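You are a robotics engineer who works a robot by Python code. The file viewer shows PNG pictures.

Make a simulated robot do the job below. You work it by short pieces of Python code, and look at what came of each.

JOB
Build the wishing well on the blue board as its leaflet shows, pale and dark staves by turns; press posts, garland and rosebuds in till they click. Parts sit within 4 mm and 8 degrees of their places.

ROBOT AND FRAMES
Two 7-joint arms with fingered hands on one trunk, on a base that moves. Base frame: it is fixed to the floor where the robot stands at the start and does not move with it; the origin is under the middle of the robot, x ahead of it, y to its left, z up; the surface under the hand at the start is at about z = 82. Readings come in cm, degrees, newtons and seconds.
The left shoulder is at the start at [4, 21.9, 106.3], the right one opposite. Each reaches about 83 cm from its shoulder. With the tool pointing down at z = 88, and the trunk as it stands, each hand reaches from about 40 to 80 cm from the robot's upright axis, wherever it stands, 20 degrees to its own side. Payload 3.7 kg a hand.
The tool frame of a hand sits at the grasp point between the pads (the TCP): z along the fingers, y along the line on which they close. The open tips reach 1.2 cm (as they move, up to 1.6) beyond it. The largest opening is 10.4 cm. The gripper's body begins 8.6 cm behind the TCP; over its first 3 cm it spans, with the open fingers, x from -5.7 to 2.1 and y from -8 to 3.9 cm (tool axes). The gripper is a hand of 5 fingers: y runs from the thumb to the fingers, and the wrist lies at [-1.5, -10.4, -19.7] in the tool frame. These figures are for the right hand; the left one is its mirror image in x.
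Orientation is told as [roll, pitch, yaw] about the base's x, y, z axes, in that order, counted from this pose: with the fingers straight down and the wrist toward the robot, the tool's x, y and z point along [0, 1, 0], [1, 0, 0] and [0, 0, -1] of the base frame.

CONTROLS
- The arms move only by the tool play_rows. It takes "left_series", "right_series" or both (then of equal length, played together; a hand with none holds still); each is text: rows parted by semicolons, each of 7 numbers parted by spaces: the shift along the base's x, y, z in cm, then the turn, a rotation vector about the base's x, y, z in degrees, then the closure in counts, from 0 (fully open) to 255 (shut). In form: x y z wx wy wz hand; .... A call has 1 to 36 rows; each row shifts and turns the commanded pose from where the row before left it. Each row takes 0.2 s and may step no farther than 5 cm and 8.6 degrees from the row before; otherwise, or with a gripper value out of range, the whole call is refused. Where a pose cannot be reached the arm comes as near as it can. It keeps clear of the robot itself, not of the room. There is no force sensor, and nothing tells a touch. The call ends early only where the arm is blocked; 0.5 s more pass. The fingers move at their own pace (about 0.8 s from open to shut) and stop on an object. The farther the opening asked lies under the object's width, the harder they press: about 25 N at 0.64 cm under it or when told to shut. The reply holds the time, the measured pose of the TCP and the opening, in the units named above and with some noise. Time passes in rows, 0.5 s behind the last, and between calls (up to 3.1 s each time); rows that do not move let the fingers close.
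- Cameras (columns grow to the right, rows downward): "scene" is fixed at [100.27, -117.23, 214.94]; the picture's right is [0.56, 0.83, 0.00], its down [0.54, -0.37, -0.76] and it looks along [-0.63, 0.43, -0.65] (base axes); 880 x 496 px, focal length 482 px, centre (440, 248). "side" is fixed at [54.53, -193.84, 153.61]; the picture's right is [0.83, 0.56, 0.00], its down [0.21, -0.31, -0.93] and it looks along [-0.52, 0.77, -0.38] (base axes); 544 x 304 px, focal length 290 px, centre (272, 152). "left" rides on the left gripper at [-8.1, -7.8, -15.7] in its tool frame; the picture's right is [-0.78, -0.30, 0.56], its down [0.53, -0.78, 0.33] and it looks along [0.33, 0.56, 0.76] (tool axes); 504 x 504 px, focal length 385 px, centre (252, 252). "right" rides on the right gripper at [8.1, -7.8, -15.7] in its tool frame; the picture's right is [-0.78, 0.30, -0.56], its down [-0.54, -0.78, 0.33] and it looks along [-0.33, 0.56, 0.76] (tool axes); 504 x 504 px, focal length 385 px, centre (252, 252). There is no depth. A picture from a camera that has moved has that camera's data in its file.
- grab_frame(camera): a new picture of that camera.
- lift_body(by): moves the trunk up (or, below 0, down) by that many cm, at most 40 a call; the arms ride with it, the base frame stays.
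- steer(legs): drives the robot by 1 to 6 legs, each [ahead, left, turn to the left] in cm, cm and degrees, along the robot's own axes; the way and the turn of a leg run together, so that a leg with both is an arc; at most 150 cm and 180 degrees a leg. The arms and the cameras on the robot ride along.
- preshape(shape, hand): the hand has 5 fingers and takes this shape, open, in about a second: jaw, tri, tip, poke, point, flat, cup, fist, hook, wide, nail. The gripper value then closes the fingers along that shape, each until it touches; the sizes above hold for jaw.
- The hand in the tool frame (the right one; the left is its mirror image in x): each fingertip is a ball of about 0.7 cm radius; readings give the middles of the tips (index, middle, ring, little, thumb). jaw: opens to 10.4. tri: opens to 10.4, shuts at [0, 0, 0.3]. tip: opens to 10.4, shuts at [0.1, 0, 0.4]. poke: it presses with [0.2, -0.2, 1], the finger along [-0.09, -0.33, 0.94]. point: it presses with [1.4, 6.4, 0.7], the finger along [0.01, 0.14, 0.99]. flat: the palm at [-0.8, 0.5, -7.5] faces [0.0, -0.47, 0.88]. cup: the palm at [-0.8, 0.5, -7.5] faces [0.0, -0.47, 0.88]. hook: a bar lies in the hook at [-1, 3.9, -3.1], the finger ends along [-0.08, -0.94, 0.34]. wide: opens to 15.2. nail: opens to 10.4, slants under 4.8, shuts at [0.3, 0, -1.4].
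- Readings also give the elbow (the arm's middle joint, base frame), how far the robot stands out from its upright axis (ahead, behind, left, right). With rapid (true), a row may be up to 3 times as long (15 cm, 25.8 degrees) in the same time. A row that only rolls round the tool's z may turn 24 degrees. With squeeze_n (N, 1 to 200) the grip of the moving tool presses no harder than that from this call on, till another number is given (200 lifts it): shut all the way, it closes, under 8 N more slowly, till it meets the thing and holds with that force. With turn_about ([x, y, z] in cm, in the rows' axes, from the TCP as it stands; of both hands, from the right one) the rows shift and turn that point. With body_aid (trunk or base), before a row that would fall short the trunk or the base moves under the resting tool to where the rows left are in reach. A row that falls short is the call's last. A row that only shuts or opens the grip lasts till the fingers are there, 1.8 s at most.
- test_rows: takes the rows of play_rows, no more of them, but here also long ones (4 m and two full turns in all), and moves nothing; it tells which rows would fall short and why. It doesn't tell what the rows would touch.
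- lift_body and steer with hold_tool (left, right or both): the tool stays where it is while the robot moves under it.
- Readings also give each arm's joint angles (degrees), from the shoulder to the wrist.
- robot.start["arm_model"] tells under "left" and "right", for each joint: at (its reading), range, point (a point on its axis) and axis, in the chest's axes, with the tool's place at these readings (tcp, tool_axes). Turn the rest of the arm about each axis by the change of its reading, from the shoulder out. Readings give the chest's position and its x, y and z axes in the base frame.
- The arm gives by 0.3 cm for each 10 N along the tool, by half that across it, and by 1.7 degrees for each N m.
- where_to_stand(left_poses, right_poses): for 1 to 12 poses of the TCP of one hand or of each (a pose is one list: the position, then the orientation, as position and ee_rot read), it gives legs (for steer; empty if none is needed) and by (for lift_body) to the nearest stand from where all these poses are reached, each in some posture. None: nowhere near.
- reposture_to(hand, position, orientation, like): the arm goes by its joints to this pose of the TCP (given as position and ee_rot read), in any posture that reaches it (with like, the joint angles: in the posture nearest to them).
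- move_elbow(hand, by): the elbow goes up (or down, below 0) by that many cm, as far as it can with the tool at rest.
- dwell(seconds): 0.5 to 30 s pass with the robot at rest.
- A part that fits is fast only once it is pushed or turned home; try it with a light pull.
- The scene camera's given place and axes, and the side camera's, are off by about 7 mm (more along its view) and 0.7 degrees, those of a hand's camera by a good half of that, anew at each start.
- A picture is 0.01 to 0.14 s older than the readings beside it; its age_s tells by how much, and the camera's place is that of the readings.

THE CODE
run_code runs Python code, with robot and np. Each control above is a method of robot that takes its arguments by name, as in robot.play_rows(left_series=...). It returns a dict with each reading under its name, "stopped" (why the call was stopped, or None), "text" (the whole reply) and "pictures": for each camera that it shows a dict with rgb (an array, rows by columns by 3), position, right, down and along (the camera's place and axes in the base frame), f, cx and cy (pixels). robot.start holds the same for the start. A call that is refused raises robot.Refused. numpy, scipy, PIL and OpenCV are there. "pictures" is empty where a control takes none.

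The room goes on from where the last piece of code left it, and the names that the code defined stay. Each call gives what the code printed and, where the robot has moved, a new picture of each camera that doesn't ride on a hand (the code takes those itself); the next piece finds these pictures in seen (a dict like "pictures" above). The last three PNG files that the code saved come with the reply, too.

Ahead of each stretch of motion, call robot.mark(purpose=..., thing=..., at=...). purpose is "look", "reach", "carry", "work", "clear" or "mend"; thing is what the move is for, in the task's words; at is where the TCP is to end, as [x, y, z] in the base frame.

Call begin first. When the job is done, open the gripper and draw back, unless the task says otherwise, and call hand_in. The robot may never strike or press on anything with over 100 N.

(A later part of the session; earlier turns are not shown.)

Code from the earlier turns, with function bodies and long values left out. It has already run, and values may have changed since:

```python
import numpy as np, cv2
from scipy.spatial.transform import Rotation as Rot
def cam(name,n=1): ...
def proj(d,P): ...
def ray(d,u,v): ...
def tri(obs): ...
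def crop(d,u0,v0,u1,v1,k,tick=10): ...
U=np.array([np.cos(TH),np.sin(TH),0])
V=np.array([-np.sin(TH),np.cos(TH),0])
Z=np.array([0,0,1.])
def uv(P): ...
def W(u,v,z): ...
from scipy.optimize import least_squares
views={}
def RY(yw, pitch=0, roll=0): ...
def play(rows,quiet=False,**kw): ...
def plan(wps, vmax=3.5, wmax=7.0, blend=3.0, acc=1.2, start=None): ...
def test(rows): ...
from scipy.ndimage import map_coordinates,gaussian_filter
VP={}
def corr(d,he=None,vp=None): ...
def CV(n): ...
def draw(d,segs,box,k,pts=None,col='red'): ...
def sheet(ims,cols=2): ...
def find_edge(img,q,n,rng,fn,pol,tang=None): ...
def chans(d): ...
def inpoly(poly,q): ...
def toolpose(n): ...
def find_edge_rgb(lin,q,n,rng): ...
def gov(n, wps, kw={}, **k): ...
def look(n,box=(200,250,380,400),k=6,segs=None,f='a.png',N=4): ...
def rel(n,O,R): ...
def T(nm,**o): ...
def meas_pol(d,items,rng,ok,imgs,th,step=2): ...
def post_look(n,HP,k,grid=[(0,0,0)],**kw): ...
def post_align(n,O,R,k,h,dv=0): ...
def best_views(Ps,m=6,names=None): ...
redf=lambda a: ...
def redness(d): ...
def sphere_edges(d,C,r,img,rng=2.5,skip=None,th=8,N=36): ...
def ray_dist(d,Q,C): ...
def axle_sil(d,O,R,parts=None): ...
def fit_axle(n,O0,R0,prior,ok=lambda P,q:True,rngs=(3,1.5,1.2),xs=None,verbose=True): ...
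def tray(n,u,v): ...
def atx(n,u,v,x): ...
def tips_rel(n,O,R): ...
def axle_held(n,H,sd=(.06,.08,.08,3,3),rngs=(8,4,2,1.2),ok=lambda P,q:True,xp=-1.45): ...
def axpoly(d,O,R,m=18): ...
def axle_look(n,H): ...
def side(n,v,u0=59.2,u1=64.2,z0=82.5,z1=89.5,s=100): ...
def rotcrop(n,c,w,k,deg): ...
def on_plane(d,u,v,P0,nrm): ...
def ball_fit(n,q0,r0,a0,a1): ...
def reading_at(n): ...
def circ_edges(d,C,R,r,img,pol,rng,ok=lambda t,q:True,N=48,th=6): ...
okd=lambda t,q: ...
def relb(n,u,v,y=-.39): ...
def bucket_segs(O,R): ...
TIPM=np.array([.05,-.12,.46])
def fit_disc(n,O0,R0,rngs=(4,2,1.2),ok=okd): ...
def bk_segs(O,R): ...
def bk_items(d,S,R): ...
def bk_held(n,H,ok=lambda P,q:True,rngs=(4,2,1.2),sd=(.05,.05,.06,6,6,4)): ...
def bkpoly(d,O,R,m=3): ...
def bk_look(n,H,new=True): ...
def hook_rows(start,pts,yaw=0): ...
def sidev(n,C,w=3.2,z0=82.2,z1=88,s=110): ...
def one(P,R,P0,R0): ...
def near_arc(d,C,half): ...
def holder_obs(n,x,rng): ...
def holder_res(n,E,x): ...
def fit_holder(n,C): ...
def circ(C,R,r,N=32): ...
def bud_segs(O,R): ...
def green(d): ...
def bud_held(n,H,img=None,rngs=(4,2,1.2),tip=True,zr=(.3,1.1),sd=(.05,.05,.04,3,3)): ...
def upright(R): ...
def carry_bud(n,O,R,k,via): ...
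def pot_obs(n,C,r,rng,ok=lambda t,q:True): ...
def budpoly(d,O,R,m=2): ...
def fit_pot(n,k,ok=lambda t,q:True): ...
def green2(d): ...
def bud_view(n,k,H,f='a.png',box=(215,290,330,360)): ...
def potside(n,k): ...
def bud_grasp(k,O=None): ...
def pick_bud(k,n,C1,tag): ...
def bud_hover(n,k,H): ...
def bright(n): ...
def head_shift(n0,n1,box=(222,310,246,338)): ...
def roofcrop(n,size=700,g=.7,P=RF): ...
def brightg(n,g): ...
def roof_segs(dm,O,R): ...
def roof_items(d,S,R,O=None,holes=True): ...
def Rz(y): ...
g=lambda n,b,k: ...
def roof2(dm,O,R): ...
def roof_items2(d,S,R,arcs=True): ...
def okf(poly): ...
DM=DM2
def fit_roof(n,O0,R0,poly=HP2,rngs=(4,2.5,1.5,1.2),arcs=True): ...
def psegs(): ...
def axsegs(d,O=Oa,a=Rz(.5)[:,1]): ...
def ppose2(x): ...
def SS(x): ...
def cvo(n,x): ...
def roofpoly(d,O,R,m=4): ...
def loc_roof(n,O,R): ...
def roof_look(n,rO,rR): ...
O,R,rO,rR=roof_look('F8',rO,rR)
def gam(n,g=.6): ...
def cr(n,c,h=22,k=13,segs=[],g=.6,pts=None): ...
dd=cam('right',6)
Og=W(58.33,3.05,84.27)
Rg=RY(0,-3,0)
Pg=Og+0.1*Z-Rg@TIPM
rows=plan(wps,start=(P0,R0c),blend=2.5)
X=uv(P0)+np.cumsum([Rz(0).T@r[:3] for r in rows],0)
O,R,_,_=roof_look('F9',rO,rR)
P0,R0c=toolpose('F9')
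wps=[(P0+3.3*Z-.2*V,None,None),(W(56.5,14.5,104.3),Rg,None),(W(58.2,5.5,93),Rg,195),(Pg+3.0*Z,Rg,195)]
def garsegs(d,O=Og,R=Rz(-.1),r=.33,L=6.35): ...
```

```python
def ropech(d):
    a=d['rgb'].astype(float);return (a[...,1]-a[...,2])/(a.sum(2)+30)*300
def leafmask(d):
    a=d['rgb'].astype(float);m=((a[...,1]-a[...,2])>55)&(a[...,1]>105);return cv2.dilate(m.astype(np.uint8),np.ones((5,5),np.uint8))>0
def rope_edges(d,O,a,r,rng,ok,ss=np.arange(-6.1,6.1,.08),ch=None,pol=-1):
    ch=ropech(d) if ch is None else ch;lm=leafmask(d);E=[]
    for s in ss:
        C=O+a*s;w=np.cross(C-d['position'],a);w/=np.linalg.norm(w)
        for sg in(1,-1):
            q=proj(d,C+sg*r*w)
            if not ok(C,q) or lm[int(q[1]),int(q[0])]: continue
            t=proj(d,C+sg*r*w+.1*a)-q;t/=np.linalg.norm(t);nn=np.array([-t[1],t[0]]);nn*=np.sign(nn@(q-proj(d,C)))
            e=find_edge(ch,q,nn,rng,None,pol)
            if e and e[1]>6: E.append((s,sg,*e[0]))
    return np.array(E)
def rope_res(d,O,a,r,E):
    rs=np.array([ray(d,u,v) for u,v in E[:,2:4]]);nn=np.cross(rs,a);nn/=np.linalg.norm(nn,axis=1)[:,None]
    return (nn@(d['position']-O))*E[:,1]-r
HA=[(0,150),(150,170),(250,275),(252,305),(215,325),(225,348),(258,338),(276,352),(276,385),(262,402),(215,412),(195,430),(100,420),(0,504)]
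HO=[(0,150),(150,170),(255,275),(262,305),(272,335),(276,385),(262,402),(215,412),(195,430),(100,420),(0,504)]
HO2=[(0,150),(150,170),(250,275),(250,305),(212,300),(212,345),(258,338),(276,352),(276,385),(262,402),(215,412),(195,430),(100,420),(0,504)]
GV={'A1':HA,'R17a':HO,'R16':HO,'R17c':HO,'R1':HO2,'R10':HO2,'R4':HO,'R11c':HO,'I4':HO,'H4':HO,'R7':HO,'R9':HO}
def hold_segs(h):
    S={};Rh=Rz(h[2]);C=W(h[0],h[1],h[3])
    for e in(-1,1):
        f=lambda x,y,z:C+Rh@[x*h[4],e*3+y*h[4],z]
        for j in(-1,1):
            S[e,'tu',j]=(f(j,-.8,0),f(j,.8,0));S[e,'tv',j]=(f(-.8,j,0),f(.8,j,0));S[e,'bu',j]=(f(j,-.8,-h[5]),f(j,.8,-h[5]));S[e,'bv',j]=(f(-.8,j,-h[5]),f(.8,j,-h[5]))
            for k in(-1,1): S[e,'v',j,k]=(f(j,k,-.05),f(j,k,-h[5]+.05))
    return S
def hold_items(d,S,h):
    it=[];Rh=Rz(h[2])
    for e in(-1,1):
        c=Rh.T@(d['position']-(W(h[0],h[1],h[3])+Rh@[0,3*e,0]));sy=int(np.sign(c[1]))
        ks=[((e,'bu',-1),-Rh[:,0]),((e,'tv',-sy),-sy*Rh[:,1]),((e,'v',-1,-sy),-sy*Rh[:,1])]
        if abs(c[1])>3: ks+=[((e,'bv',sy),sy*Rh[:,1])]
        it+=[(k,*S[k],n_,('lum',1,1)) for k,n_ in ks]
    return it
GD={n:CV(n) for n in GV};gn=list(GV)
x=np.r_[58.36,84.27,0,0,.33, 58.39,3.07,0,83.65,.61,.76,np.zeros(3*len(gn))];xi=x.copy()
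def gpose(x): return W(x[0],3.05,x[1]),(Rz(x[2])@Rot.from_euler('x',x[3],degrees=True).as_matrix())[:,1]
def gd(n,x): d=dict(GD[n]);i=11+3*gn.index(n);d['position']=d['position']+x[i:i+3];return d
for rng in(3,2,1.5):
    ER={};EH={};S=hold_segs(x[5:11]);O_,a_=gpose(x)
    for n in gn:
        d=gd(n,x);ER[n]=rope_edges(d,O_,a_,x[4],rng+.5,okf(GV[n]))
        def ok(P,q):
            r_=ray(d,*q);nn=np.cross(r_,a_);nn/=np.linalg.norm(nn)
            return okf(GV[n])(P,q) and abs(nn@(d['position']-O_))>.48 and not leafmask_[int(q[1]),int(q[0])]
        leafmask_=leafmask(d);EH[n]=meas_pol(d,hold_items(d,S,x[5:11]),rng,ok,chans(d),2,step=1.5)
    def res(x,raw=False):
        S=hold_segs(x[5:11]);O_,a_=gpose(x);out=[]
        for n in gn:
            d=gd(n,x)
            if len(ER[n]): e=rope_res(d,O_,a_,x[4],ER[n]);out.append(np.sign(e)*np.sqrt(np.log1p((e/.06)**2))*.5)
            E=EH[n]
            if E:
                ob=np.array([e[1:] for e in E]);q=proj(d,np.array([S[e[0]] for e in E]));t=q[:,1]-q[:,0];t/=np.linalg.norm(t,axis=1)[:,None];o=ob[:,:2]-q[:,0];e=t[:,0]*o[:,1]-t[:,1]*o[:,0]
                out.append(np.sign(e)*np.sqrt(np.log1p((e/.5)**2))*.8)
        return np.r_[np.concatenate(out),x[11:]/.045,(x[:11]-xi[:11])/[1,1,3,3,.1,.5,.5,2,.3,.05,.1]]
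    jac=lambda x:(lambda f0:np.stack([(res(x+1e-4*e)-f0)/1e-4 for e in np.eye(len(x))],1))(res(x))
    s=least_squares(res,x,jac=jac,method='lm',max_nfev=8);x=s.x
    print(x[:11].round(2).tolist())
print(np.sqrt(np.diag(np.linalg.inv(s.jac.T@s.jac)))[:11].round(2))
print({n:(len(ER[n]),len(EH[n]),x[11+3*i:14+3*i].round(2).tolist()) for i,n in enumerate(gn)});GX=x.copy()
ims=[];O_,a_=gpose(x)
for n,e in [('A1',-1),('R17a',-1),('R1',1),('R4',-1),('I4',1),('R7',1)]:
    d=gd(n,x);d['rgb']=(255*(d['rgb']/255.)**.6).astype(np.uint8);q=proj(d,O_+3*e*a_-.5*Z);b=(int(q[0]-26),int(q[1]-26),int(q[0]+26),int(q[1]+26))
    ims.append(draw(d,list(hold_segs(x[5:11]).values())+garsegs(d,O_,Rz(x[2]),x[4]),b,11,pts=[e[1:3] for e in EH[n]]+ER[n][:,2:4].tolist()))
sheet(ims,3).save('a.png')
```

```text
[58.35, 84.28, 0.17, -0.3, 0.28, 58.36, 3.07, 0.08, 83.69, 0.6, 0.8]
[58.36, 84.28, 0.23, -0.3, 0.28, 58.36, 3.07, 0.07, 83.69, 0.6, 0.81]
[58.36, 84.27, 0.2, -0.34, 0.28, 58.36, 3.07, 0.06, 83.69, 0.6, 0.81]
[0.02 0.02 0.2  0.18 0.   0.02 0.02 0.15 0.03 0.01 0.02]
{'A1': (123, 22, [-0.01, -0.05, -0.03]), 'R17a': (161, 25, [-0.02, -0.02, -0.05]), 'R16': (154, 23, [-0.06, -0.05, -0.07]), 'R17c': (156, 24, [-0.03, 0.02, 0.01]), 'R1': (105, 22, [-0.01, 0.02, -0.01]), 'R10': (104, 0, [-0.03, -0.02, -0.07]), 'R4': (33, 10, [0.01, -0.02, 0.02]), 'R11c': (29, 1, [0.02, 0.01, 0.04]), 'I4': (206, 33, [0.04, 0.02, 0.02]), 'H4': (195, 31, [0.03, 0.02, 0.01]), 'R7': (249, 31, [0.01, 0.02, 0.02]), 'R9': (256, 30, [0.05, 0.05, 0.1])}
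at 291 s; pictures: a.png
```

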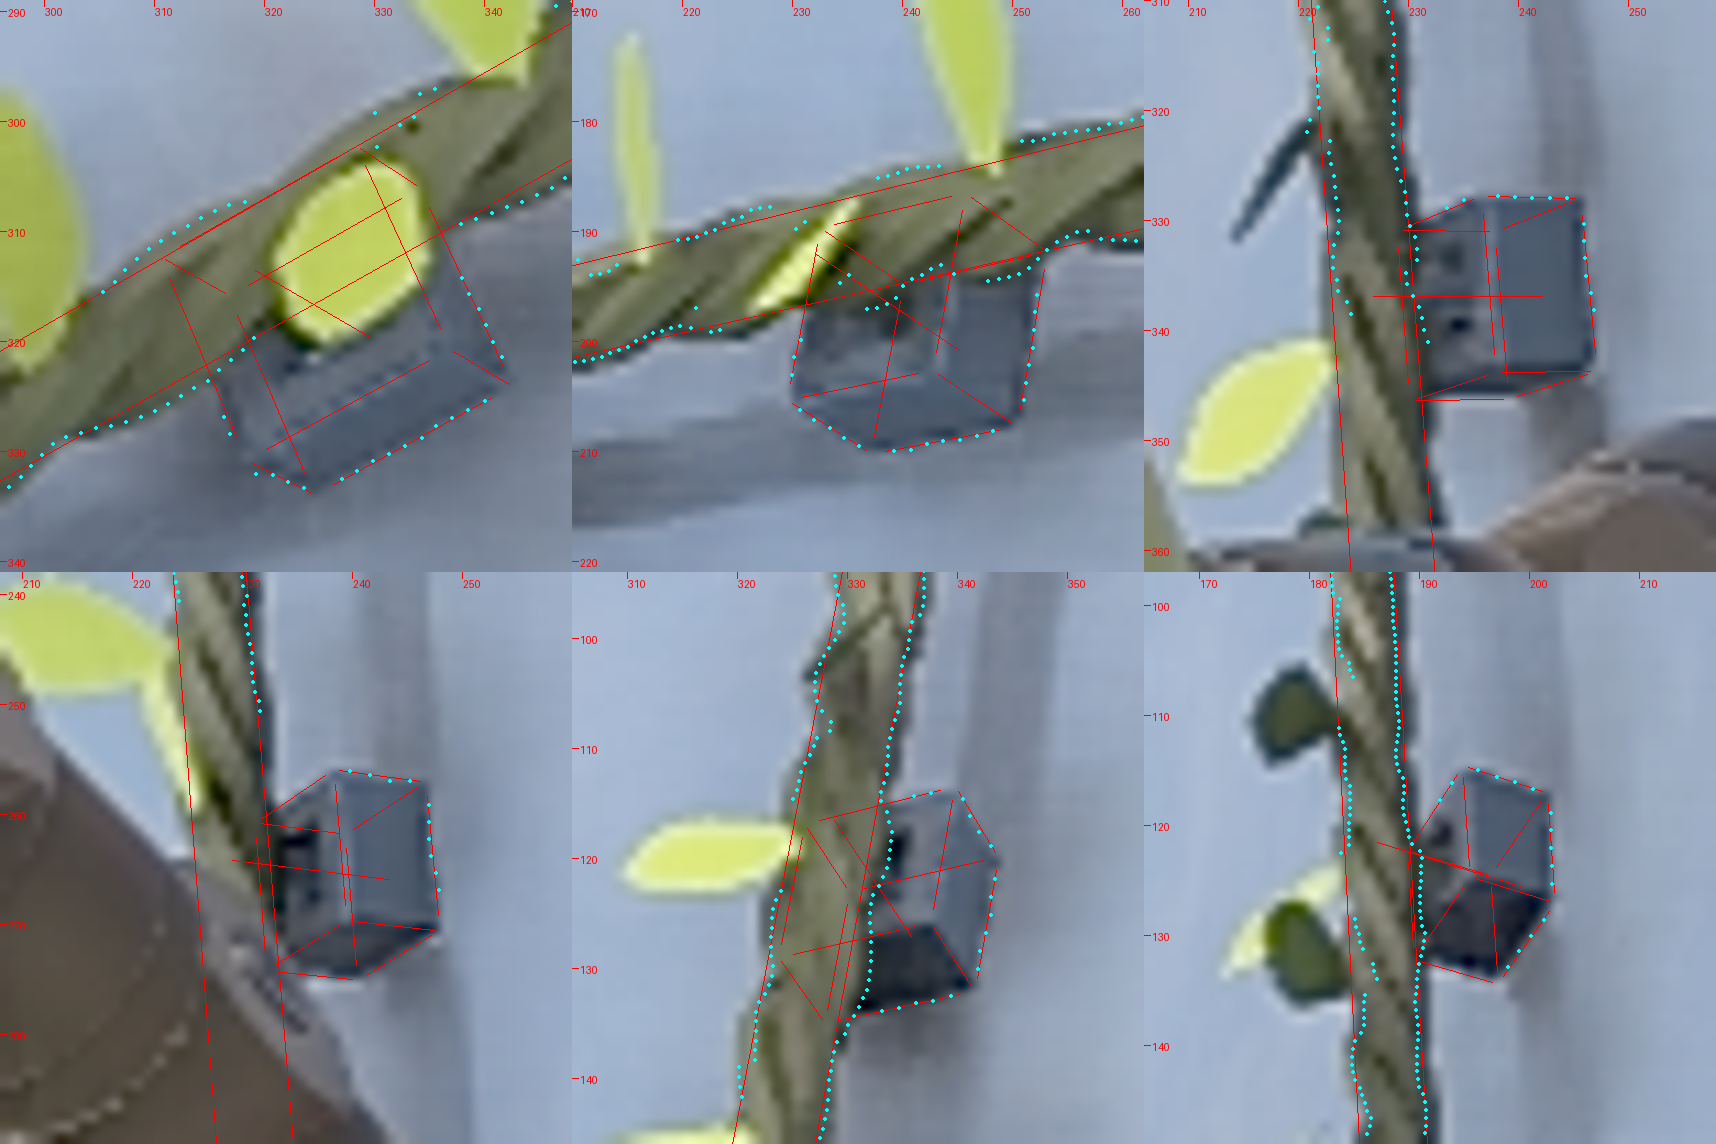

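```python
Og=W(58.36,3.07,84.27);RG0=Rz(.1)
i=11+3*gn.index('A1');VP['A1']=np.r_[GX[i:i+3],0,0,0]
Rg=RY(0.3,-3,0);Pg=Og+0.08*Z-0.04*U-Rg@TIPM;print(uv(Pg).round(2))
gov('A1',[(Pg,Rg,208)],vmax=1.3,acc=.7)
look('A2',(170,220,400,400),7,segs=lambda d:garsegs(d,Og,RG0)+list(hold_segs(GX[5:11]).values()),N=10)
tips_rel('A2',Og,RG0);Pt,Rt=toolpose('A2');print('ball mid',(RG0.T@(Pt+Rt@TIPM-Og)).round(2))
```

```text
[58.42  3.02 84.82]
t 292.8 stop None uvz [58.31  3.08 84.67] rot [0.0, -2.8, 23.9] open 1.94 elbow [ 42.  31. 116.] q [89.3, 25.7, -112.3, 93.2, 44.9, -69.1, 100.7] tips [0.0, 1.63, 0.45] [0.0, -1.77, 0.37]
A2 tool [58.43  3.08 84.69] [-0.03 -2.77 -0.03]
index [1.71 0.   0.05] thumb [-1.68  0.01 -0.04]
ball mid [-0.03  0.06 -0.05]
at 293 s; pictures: scene, side, a.png
```

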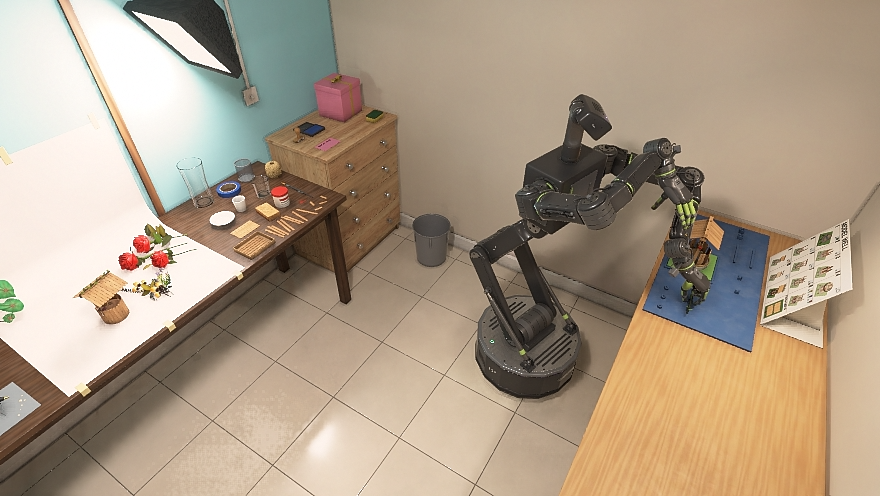

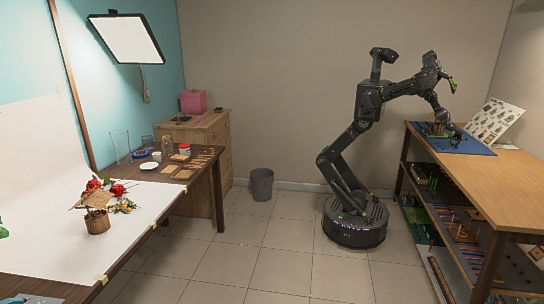

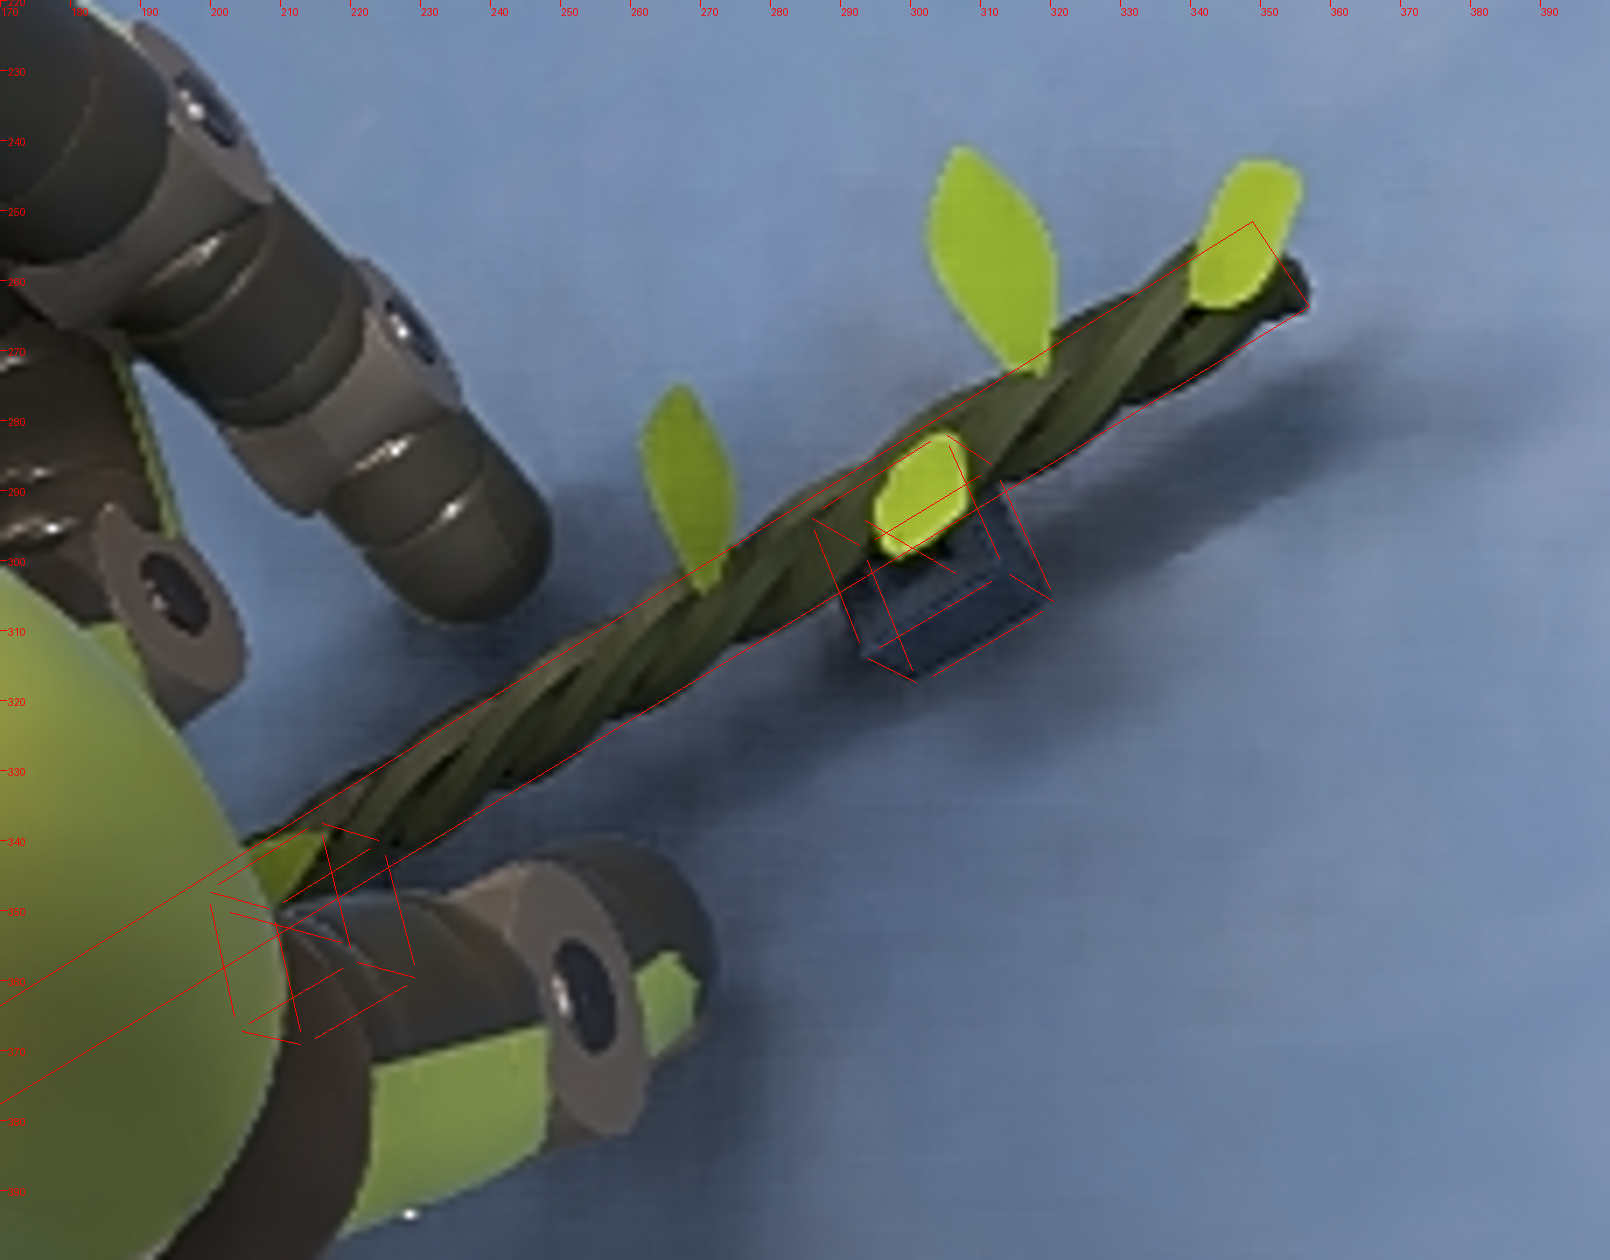

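```python
play([np.r_[.11*Z-.04*V,0,0,0,218],np.r_[0,0,0,0,0,0,252]],squeeze_n=4)
look('A3',(170,220,400,400),7,segs=lambda d:garsegs(d,Og,RG0)+list(hold_segs(GX[5:11]).values()),N=10)
tips_rel('A3',Og,RG0);Pt,Rt=toolpose('A3');print('ball mid',(RG0.T@(Pt+Rt@TIPM-Og)).round(2))
```

```text
t 294.3 stop None uvz [58.3   3.19 84.98] rot [0.0, -2.7, 23.9] open 0.38 elbow [ 42.  31. 116.] q [89.4, 25.7, -112.2, 93.2, 45.1, -69.2, 100.5] tips [-0.09, 0.96, 0.4] [0.01, -0.9, 0.31]
A3 tool [58.39  3.09 84.94] [-0.12 -2.7  -0.  ]
index [ 1.01 -0.07  0.31] thumb [-0.85  0.03  0.32]
ball mid [-0.07  0.07  0.2 ]
at 294 s; pictures: scene, side, a.png
```

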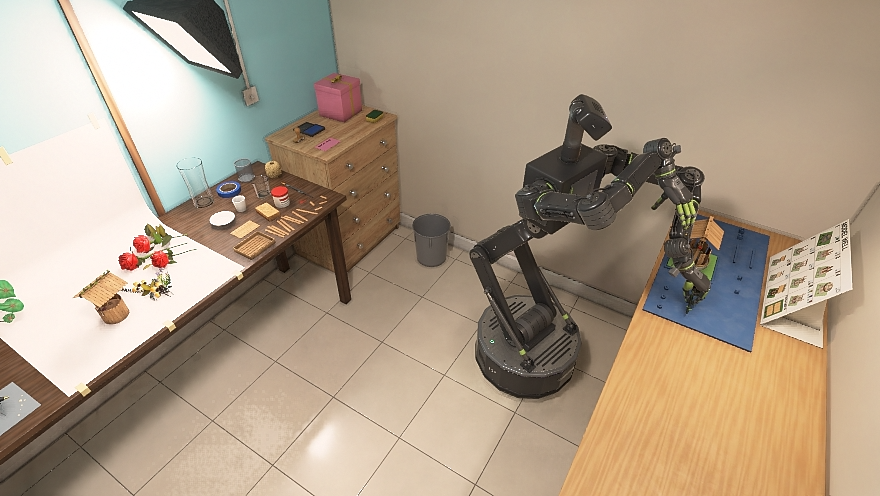

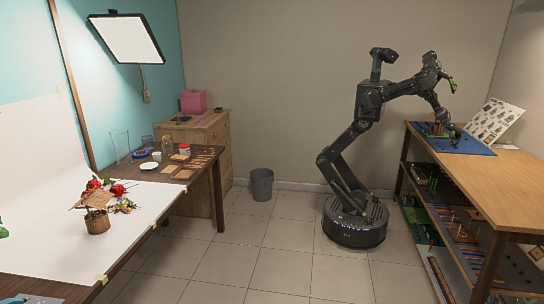

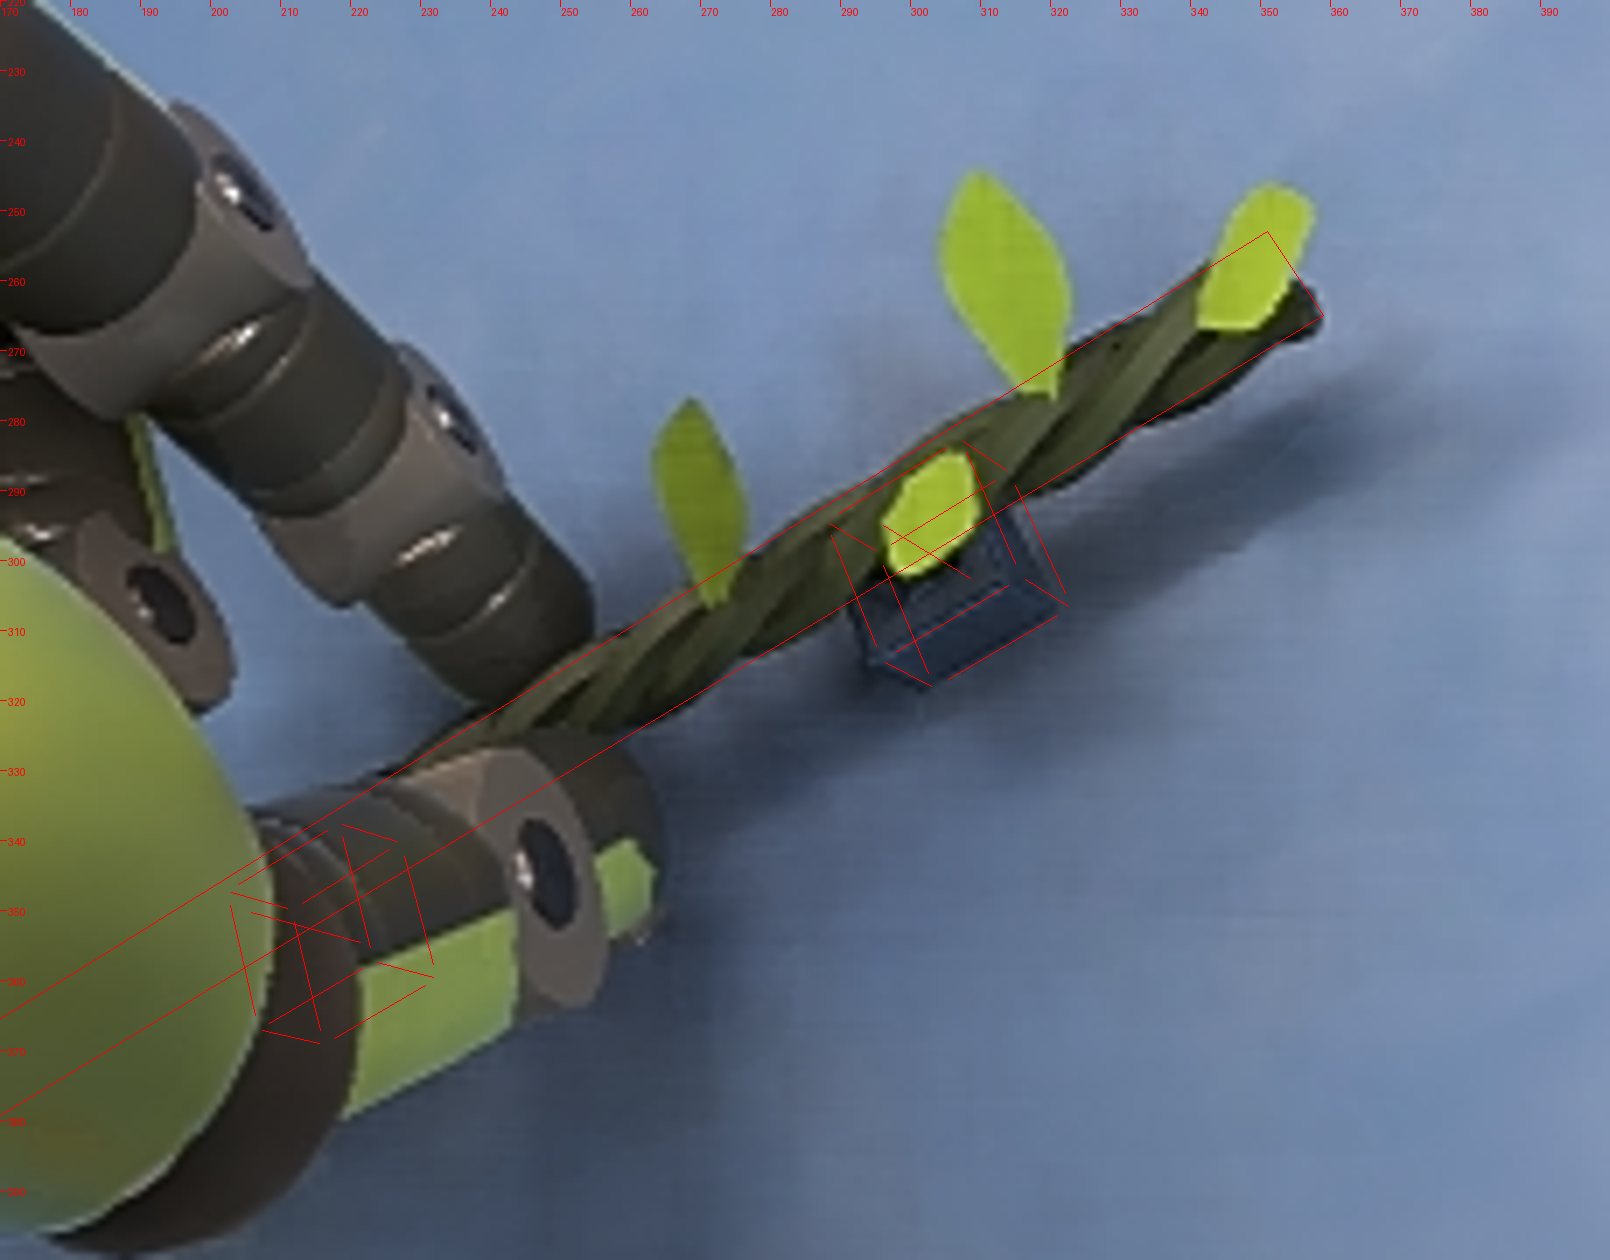

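```python
def hold_loc(n,poly=HO,rope=False,sig=.07):
    VP[n]=np.zeros(6);S=hold_segs(GX[5:11]);O_,a_=gpose(GX)
    for rng in(2.5,1.5):
        d=CV(n);lm=leafmask(d)
        def ok(P,q):
            r_=ray(d,*q);nn=np.cross(r_,a_);nn/=np.linalg.norm(nn)
            return okf(poly)(P,q) and abs(nn@(d['position']-O_))>.48 and not lm[int(q[1]),int(q[0])]
        E=meas_pol(d,hold_items(d,S,GX[5:11]),rng,ok,chans(d),1.5,step=1);ob=np.array([e[1:] for e in E]);d0=corr(views[n])
        def res(x):
            d=dict(d0);d['position']=d0['position']+x;q=proj(d,np.array([S[e[0]] for e in E]));t=q[:,1]-q[:,0];t/=np.linalg.norm(t,axis=1)[:,None];o=ob[:,:2]-q[:,0];e=t[:,0]*o[:,1]-t[:,1]*o[:,0]
            return np.r_[np.sign(e)*np.sqrt(np.log1p((e/.5)**2))*.8,x/sig]
        VP[n]=np.r_[least_squares(res,VP[n][:3]+1e-3,diff_step=None,x_scale=.05).x,0,0,0]
    print(n,len(E),(Rz(0).T@VP[n][:3]).round(2),uv(toolpose(n)[0]).round(2))
hold_loc('A2');hold_loc('A3')
for i,n in enumerate(gn):
    if n!='A1': GD[n]=gd(n,GX) if 'done' not in GD[n] else GD[n];GD[n]['done']=1
GD['A1']=CV('A1');GD['A2']=CV('A2');GD['A3']=CV('A3')
def leafch(d):
    a=d['rgb'].astype(float);return a[...,1]-a[...,2]
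ims=[]
for n in ['A2','R17a','R16','I4','R7','R4']:
    d=dict(GD[n]);q=proj(d,Og-4.2*V+.6*Z);h=62 if n=='A2' else 42;b=(int(q[0]-h),max(0,int(q[1]-h)));b=b+(b[0]+2*h,b[1]+2*h);ims.append(crop(d,*b,290/h))
sheet(ims,3).save('a.png')
```

```text
A2 41 [-0.02 -0.03 -0.03] [58.41  3.05 84.66]
A3 41 [ 0.01 -0.1  -0.05] [58.4   3.   84.89]
at 294 s; pictures: a.png
```

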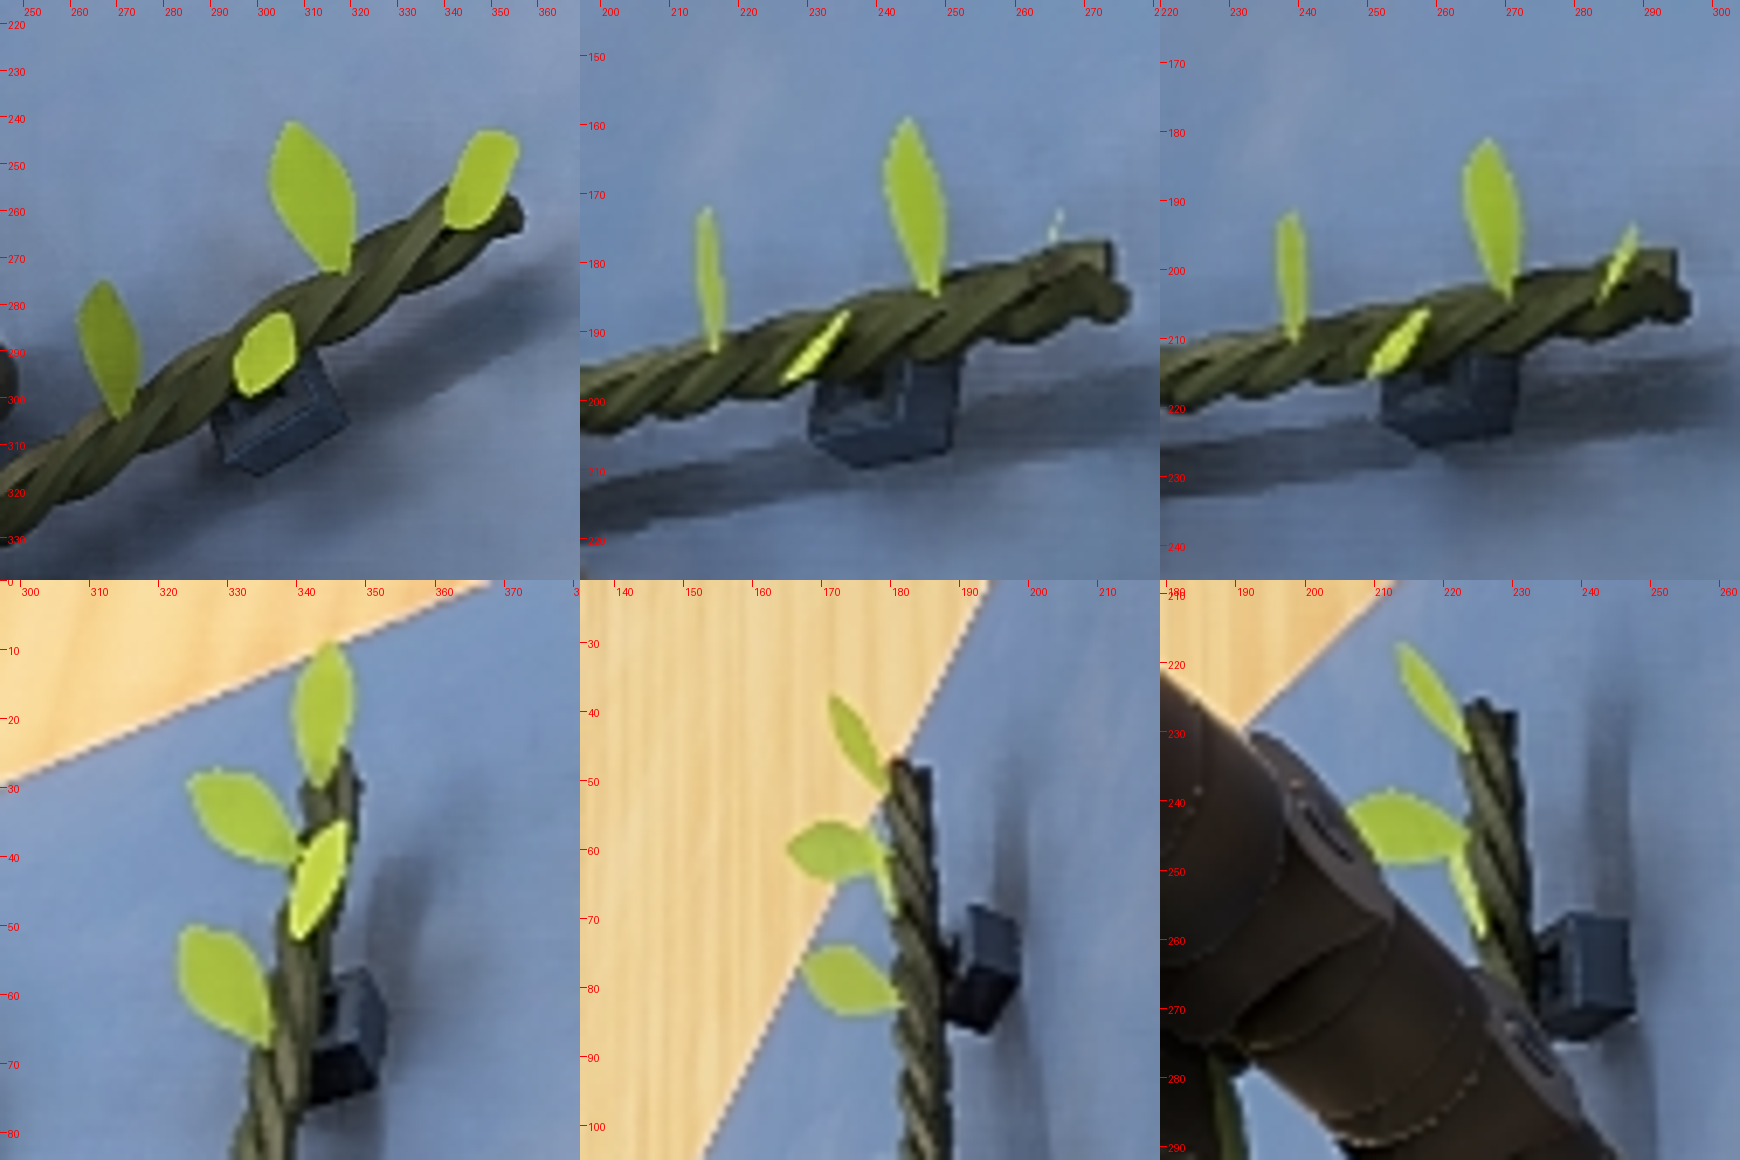

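```python
def TG(**o): P,e=tri([(GD[n],*q) for n,q in o.items()]);return P,np.abs(e).max()
LC=[TG(A2=(268.3,288.8),R17a=(215.8,182.3),R16=(239,201),I4=(329.5,58.5),R7=(174,79)),
    TG(A2=(301.5,290.5),R17a=(231.5,192),R16=(254.7,210.7),I4=(343,43.5),R4=(223.7,252.5)),
    TG(A2=(311.8,256.5),R17a=(245.7,171.5),R16=(268,192.5),I4=(332,34.3),R7=(171.8,60.2)),
    TG(A2=(347.7,253.2),R16=(286.3,199.3),I4=(343.8,19),R7=(175,44.5),R4=(218.5,224.7))]
print([((RG0.T@(P-Og)).round(2),e) for P,e in LC])
def leafsoft(d):
    a=d['rgb'].astype(float);return np.clip(a[...,1]-np.maximum(a[...,2],a[...,0]-25)*1.0,-40,60) if False else (a[...,1]-a[...,2])-1.5*np.clip(a[...,0]-a[...,1]+10,0,None)
def outline(d,c,th,N=48,rmax=20):
    ch=d['rgb'].astype(float);ch=ch[...,1]-ch[...,2];out=[]
    for an in np.arange(N)*2*np.pi/N:
        n_=np.array([np.cos(an),np.sin(an)]);s=np.arange(0,rmax,.1);p=c+s[:,None]*n_-.5;v=map_coordinates(ch,[p[:,1],p[:,0]],order=1)
        i=np.argmax(v<v[0]-25);bg=v[min(len(v)-1,i+25)];i=np.argmax(v<(v[0]+bg)/2);out.append(c+s[i]*n_)
    return np.array(out)
dA=GD['A2'];LO=[outline(dA,proj(dA,P),0) for P,_ in LC]
LV=['R17a','R16','I4','H4','R7','R9','R4','A1'];LM=[]
SD={}
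for n in LV:
    d=GD[n];m=cv2.resize(leafsoft(d).astype(np.float32),None,fx=4,fy=4,interpolation=cv2.INTER_CUBIC)>(38 if n!='A1' else 45)
    SD[n]=(cv2.distanceTransform((~m).astype(np.uint8),cv2.DIST_L2,5)-cv2.distanceTransform(m.astype(np.uint8),cv2.DIST_L2,5))/4
for j,((P,_),o) in enumerate(zip(LC,LO)):
    rs=np.array([ray(dA,*q) for q in o]);los=(P-dA['position']);los/=np.linalg.norm(los);e1=np.cross(los,V);e1/=np.linalg.norm(e1);e2=np.cross(los,e1)
    def pts(x): nn=los+x[0]*e1+x[1]*e2;P0=P+x[2]*los;return dA['position']+rs*(((P0-dA['position'])@nn)/(rs@nn))[:,None]
    def res(x):
        Q=pts(x);out=[]
        for n in LV:
            q=proj(GD[n],Q)*4-.5;e=map_coordinates(SD[n],[q[:,1],q[:,0]],order=1,mode='nearest');out.append(np.sign(e)*np.sqrt(np.log1p((e/.8)**2)))
        return np.r_[np.concatenate(out),x[2]/.03]
    best=min([least_squares(res,[a,b,0],x_scale=[1,1,.1]) for a in(-2,-.7,.7,2) for b in(-2,-.7,.7,2)],key=lambda s:s.cost)
    LM.append(pts(best.x));print(j,best.x.round(2),round(best.cost,1))
ims=[]
for n in ['A2','R17a','R16','I4','R7','R4']:
    d=dict(GD[n]);q=proj(d,Og-4.2*V+.6*Z);h=62 if n=='A2' else 42;b=(int(q[0]-h),max(0,int(q[1]-h)));b=b+(b[0]+2*h,b[1]+2*h);ims.append(draw(d,[(a,b_) for L_ in LM for a,b_ in zip(L_,np.roll(L_,1,0))],b,290/h))
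sheet(ims,3).save('a.png')
```

```text
[(array([ 0.4 , -2.28,  0.93]), np.float64(0.5)), (array([-0.49, -3.73,  0.73]), np.float64(0.6)), (array([ 0.56, -4.91,  1.01]), np.float64(0.5)), (array([-0.2 , -6.4 ,  0.88]), np.float64(0.2))]
0 [-0.    1.39 -0.  ] 188.9
1 [-1.07  1.3  -0.02] 136.0
2 [0.18 0.72 0.  ] 57.2
3 [-1.37  1.79  0.02] 199.3
at 294 s; pictures: a.png
```

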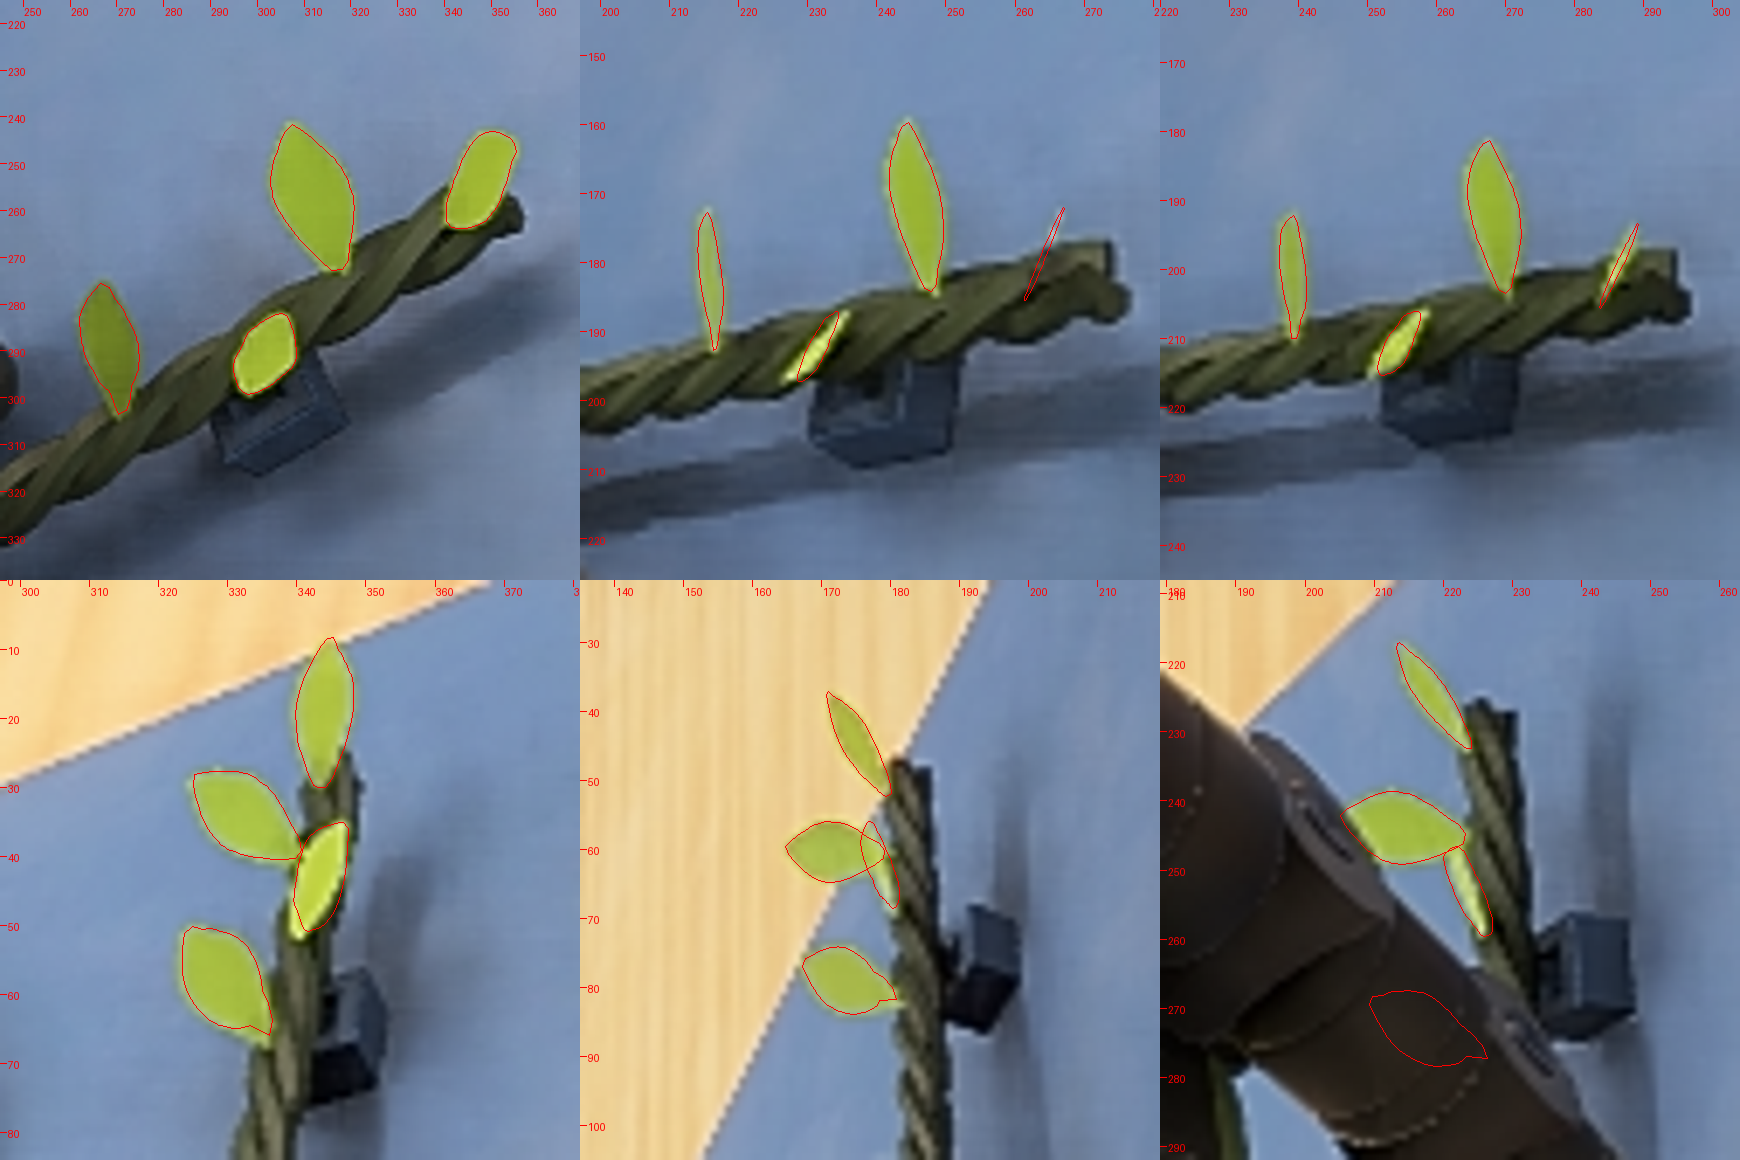

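```python
def linimg(d): rgb=d['rgb'].astype(float);l_=rgb.mean(2,keepdims=True);return l_*.8+(rgb-l_)*1.2
GM=[] # (point, tangent, kind) in the garland's frame
toG=lambda P:RG0.T@(P-Og)
lin=linimg(dA)
for L_ in LM:
    for i in range(len(L_)):
        t=L_[(i+1)%len(L_)]-L_[i-1];q=proj(dA,L_[i]);tq=proj(dA,L_[i]+t*.5)-proj(dA,L_[i]-t*.5);tq/=np.linalg.norm(tq);nn=np.array([-tq[1],tq[0]]);e=find_edge_rgb(lin,q,nn,1.0)
        if e and e[1]>10:
            c=L_.mean(0);nrm=np.linalg.svd(L_-c)[2][2];GM.append((toG(on_plane(dA,*e[0],c,nrm)),RG0.T@t/np.linalg.norm(t),0))
lumA=chans(dA)['lum']**.6*9;a_=RG0[:,1];lmA=leafmask(dA)
for sg in(1,-1):
    Q=[]
    for s in np.arange(-6.3,1.6,.05):
        C=Og+a_*s;w=np.cross(C-dA['position'],a_);w/=np.linalg.norm(w);q=proj(dA,C+sg*.32*w);t=proj(dA,C+sg*.32*w+.1*a_)-q;t/=np.linalg.norm(t);nn=np.array([-t[1],t[0]]);nn*=np.sign(nn@(q-proj(dA,C)))
        e=find_edge_rgb(lin,q,nn,2.5)
        Q.append(on_plane(dA,*e[0],C,np.cross(w,a_)) if e and e[1]>10 and not lmA[int(e[0][1]),int(e[0][0])] and not(-3.7<s<-2.1 and nn[1]>0) else None)
    for i in range(2,len(Q)-2):
        if all(x is not None for x in Q[i-2:i+3]): t=Q[i+2]-Q[i-2];GM.append((toG(Q[i]),RG0.T@t/np.linalg.norm(t),1))
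GP_=np.array([g[0] for g in GM]);GT_=np.array([g[1] for g in GM]);GK=np.array([g[2] for g in GM]);print(len(GM),GK.sum())
HG=[(0,150),(150,170),(258,290),(260,318),(268,335),(268,360),(255,385),(222,392),(200,410),(100,400),(0,504)]
def fit_gar(n,O0,R0,sp=.12,sr=4,rngs=(3,2,1.2,1.0),poly=HG,grid=None,verbose=True):
    d=CV(n);lin=linimg(d);x=np.zeros(6);pose=lambda x:(O0+x[:3],Rot.from_rotvec(np.radians(x[3:])).as_matrix()@R0)
    for rng in rngs:
        O,R=pose(x);P=O+GP_@R.T;q=proj(d,P);t=proj(d,P+.05*GT_@R.T)-q;t/=np.linalg.norm(t,axis=1)[:,None];nn=np.c_[-t[:,1],t[:,0]];I=[];ob=[]
        for i in range(len(P)):
            if inpoly(poly,q[i]): continue
            e=find_edge_rgb(lin,q[i],nn[i],rng)
            if e and e[1]>8: I.append(i);ob.append(e[0])
        ob=np.array(ob);sc=max(.25,rng/4)
        def res(x,raw=False):
            O,R=pose(x);e=((proj(d,O+GP_[I]@R.T)-ob)*nn[I]).sum(1)
            if raw: return e
            return np.r_[np.sign(e)*np.sqrt(np.log1p((e/sc)**2))*sc/.35,x[:3]/sp,x[3:]/sr]
        jac=lambda x:(lambda f0:np.stack([(res(x+1e-4*e)-f0)/1e-4 for e in np.eye(6)],1))(res(x))
        s=least_squares(res,x,jac=jac,method='lm',max_nfev=30);x=s.x
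    O,R=pose(x)
    if verbose: print(n,'gar',uv(O).round(2),np.degrees(Rot.from_matrix(Rz(0).T@R).as_rotvec()).round(2),'n',len(I),'med',np.median(np.abs(res(x,True))).round(2),'sd',np.sqrt(np.diag(np.linalg.inv(s.jac.T@s.jac))).round(2))
    return O,R,ob
def garpts(d,O,R): return proj(d,O+GP_@R.T)
def pegsegs(O,R,L=1.39,w=.2): return [(O+R@[a*w,e*3+b*w,-.3],O+R@[a*w,e*3+b*w,-L]) for e in(-1,1) for a,b in((-1,-1),(-1,1),(1,-1))]+[(O+R@[-w,e*3-w,-L],O+R@[-w,e*3+w,-L]) for e in(-1,1)]
fit_gar('A1',Og,RG0,poly=HA);fit_gar('A2',Og,RG0)
O,R,ob=fit_gar('A3',Og,RG0);gO,gR=rel('A3',O,R);print('rel',gO.round(2));tips_rel('A3',O,R)
draw(CV('A3'),[],(230,230,380,340),10,pts=garpts(CV('A3'),O,R)).save('a.png')
```

```text
389 199
A1 gar [58.32  3.02 84.37] [-0.62 -0.26 -0.07] n 349 med 0.13 sd [0.01 0.02 0.02 0.25 0.24 0.13]
A2 gar [58.36  3.07 84.27] [-0.02 -0.01  0.08] n 296 med 0.01 sd [0.01 0.01 0.01 0.18 0.19 0.13]
A3 gar [58.35  3.05 84.32] [-0.35  0.11 -0.88] n 298 med 0.07 sd [0.01 0.01 0.02 0.22 0.21 0.14]
rel [ 0.06 -0.08  0.57]
index [ 1.03 -0.13  0.22] thumb [-0.83 -0.06  0.22]
at 294 s; pictures: a.png
```

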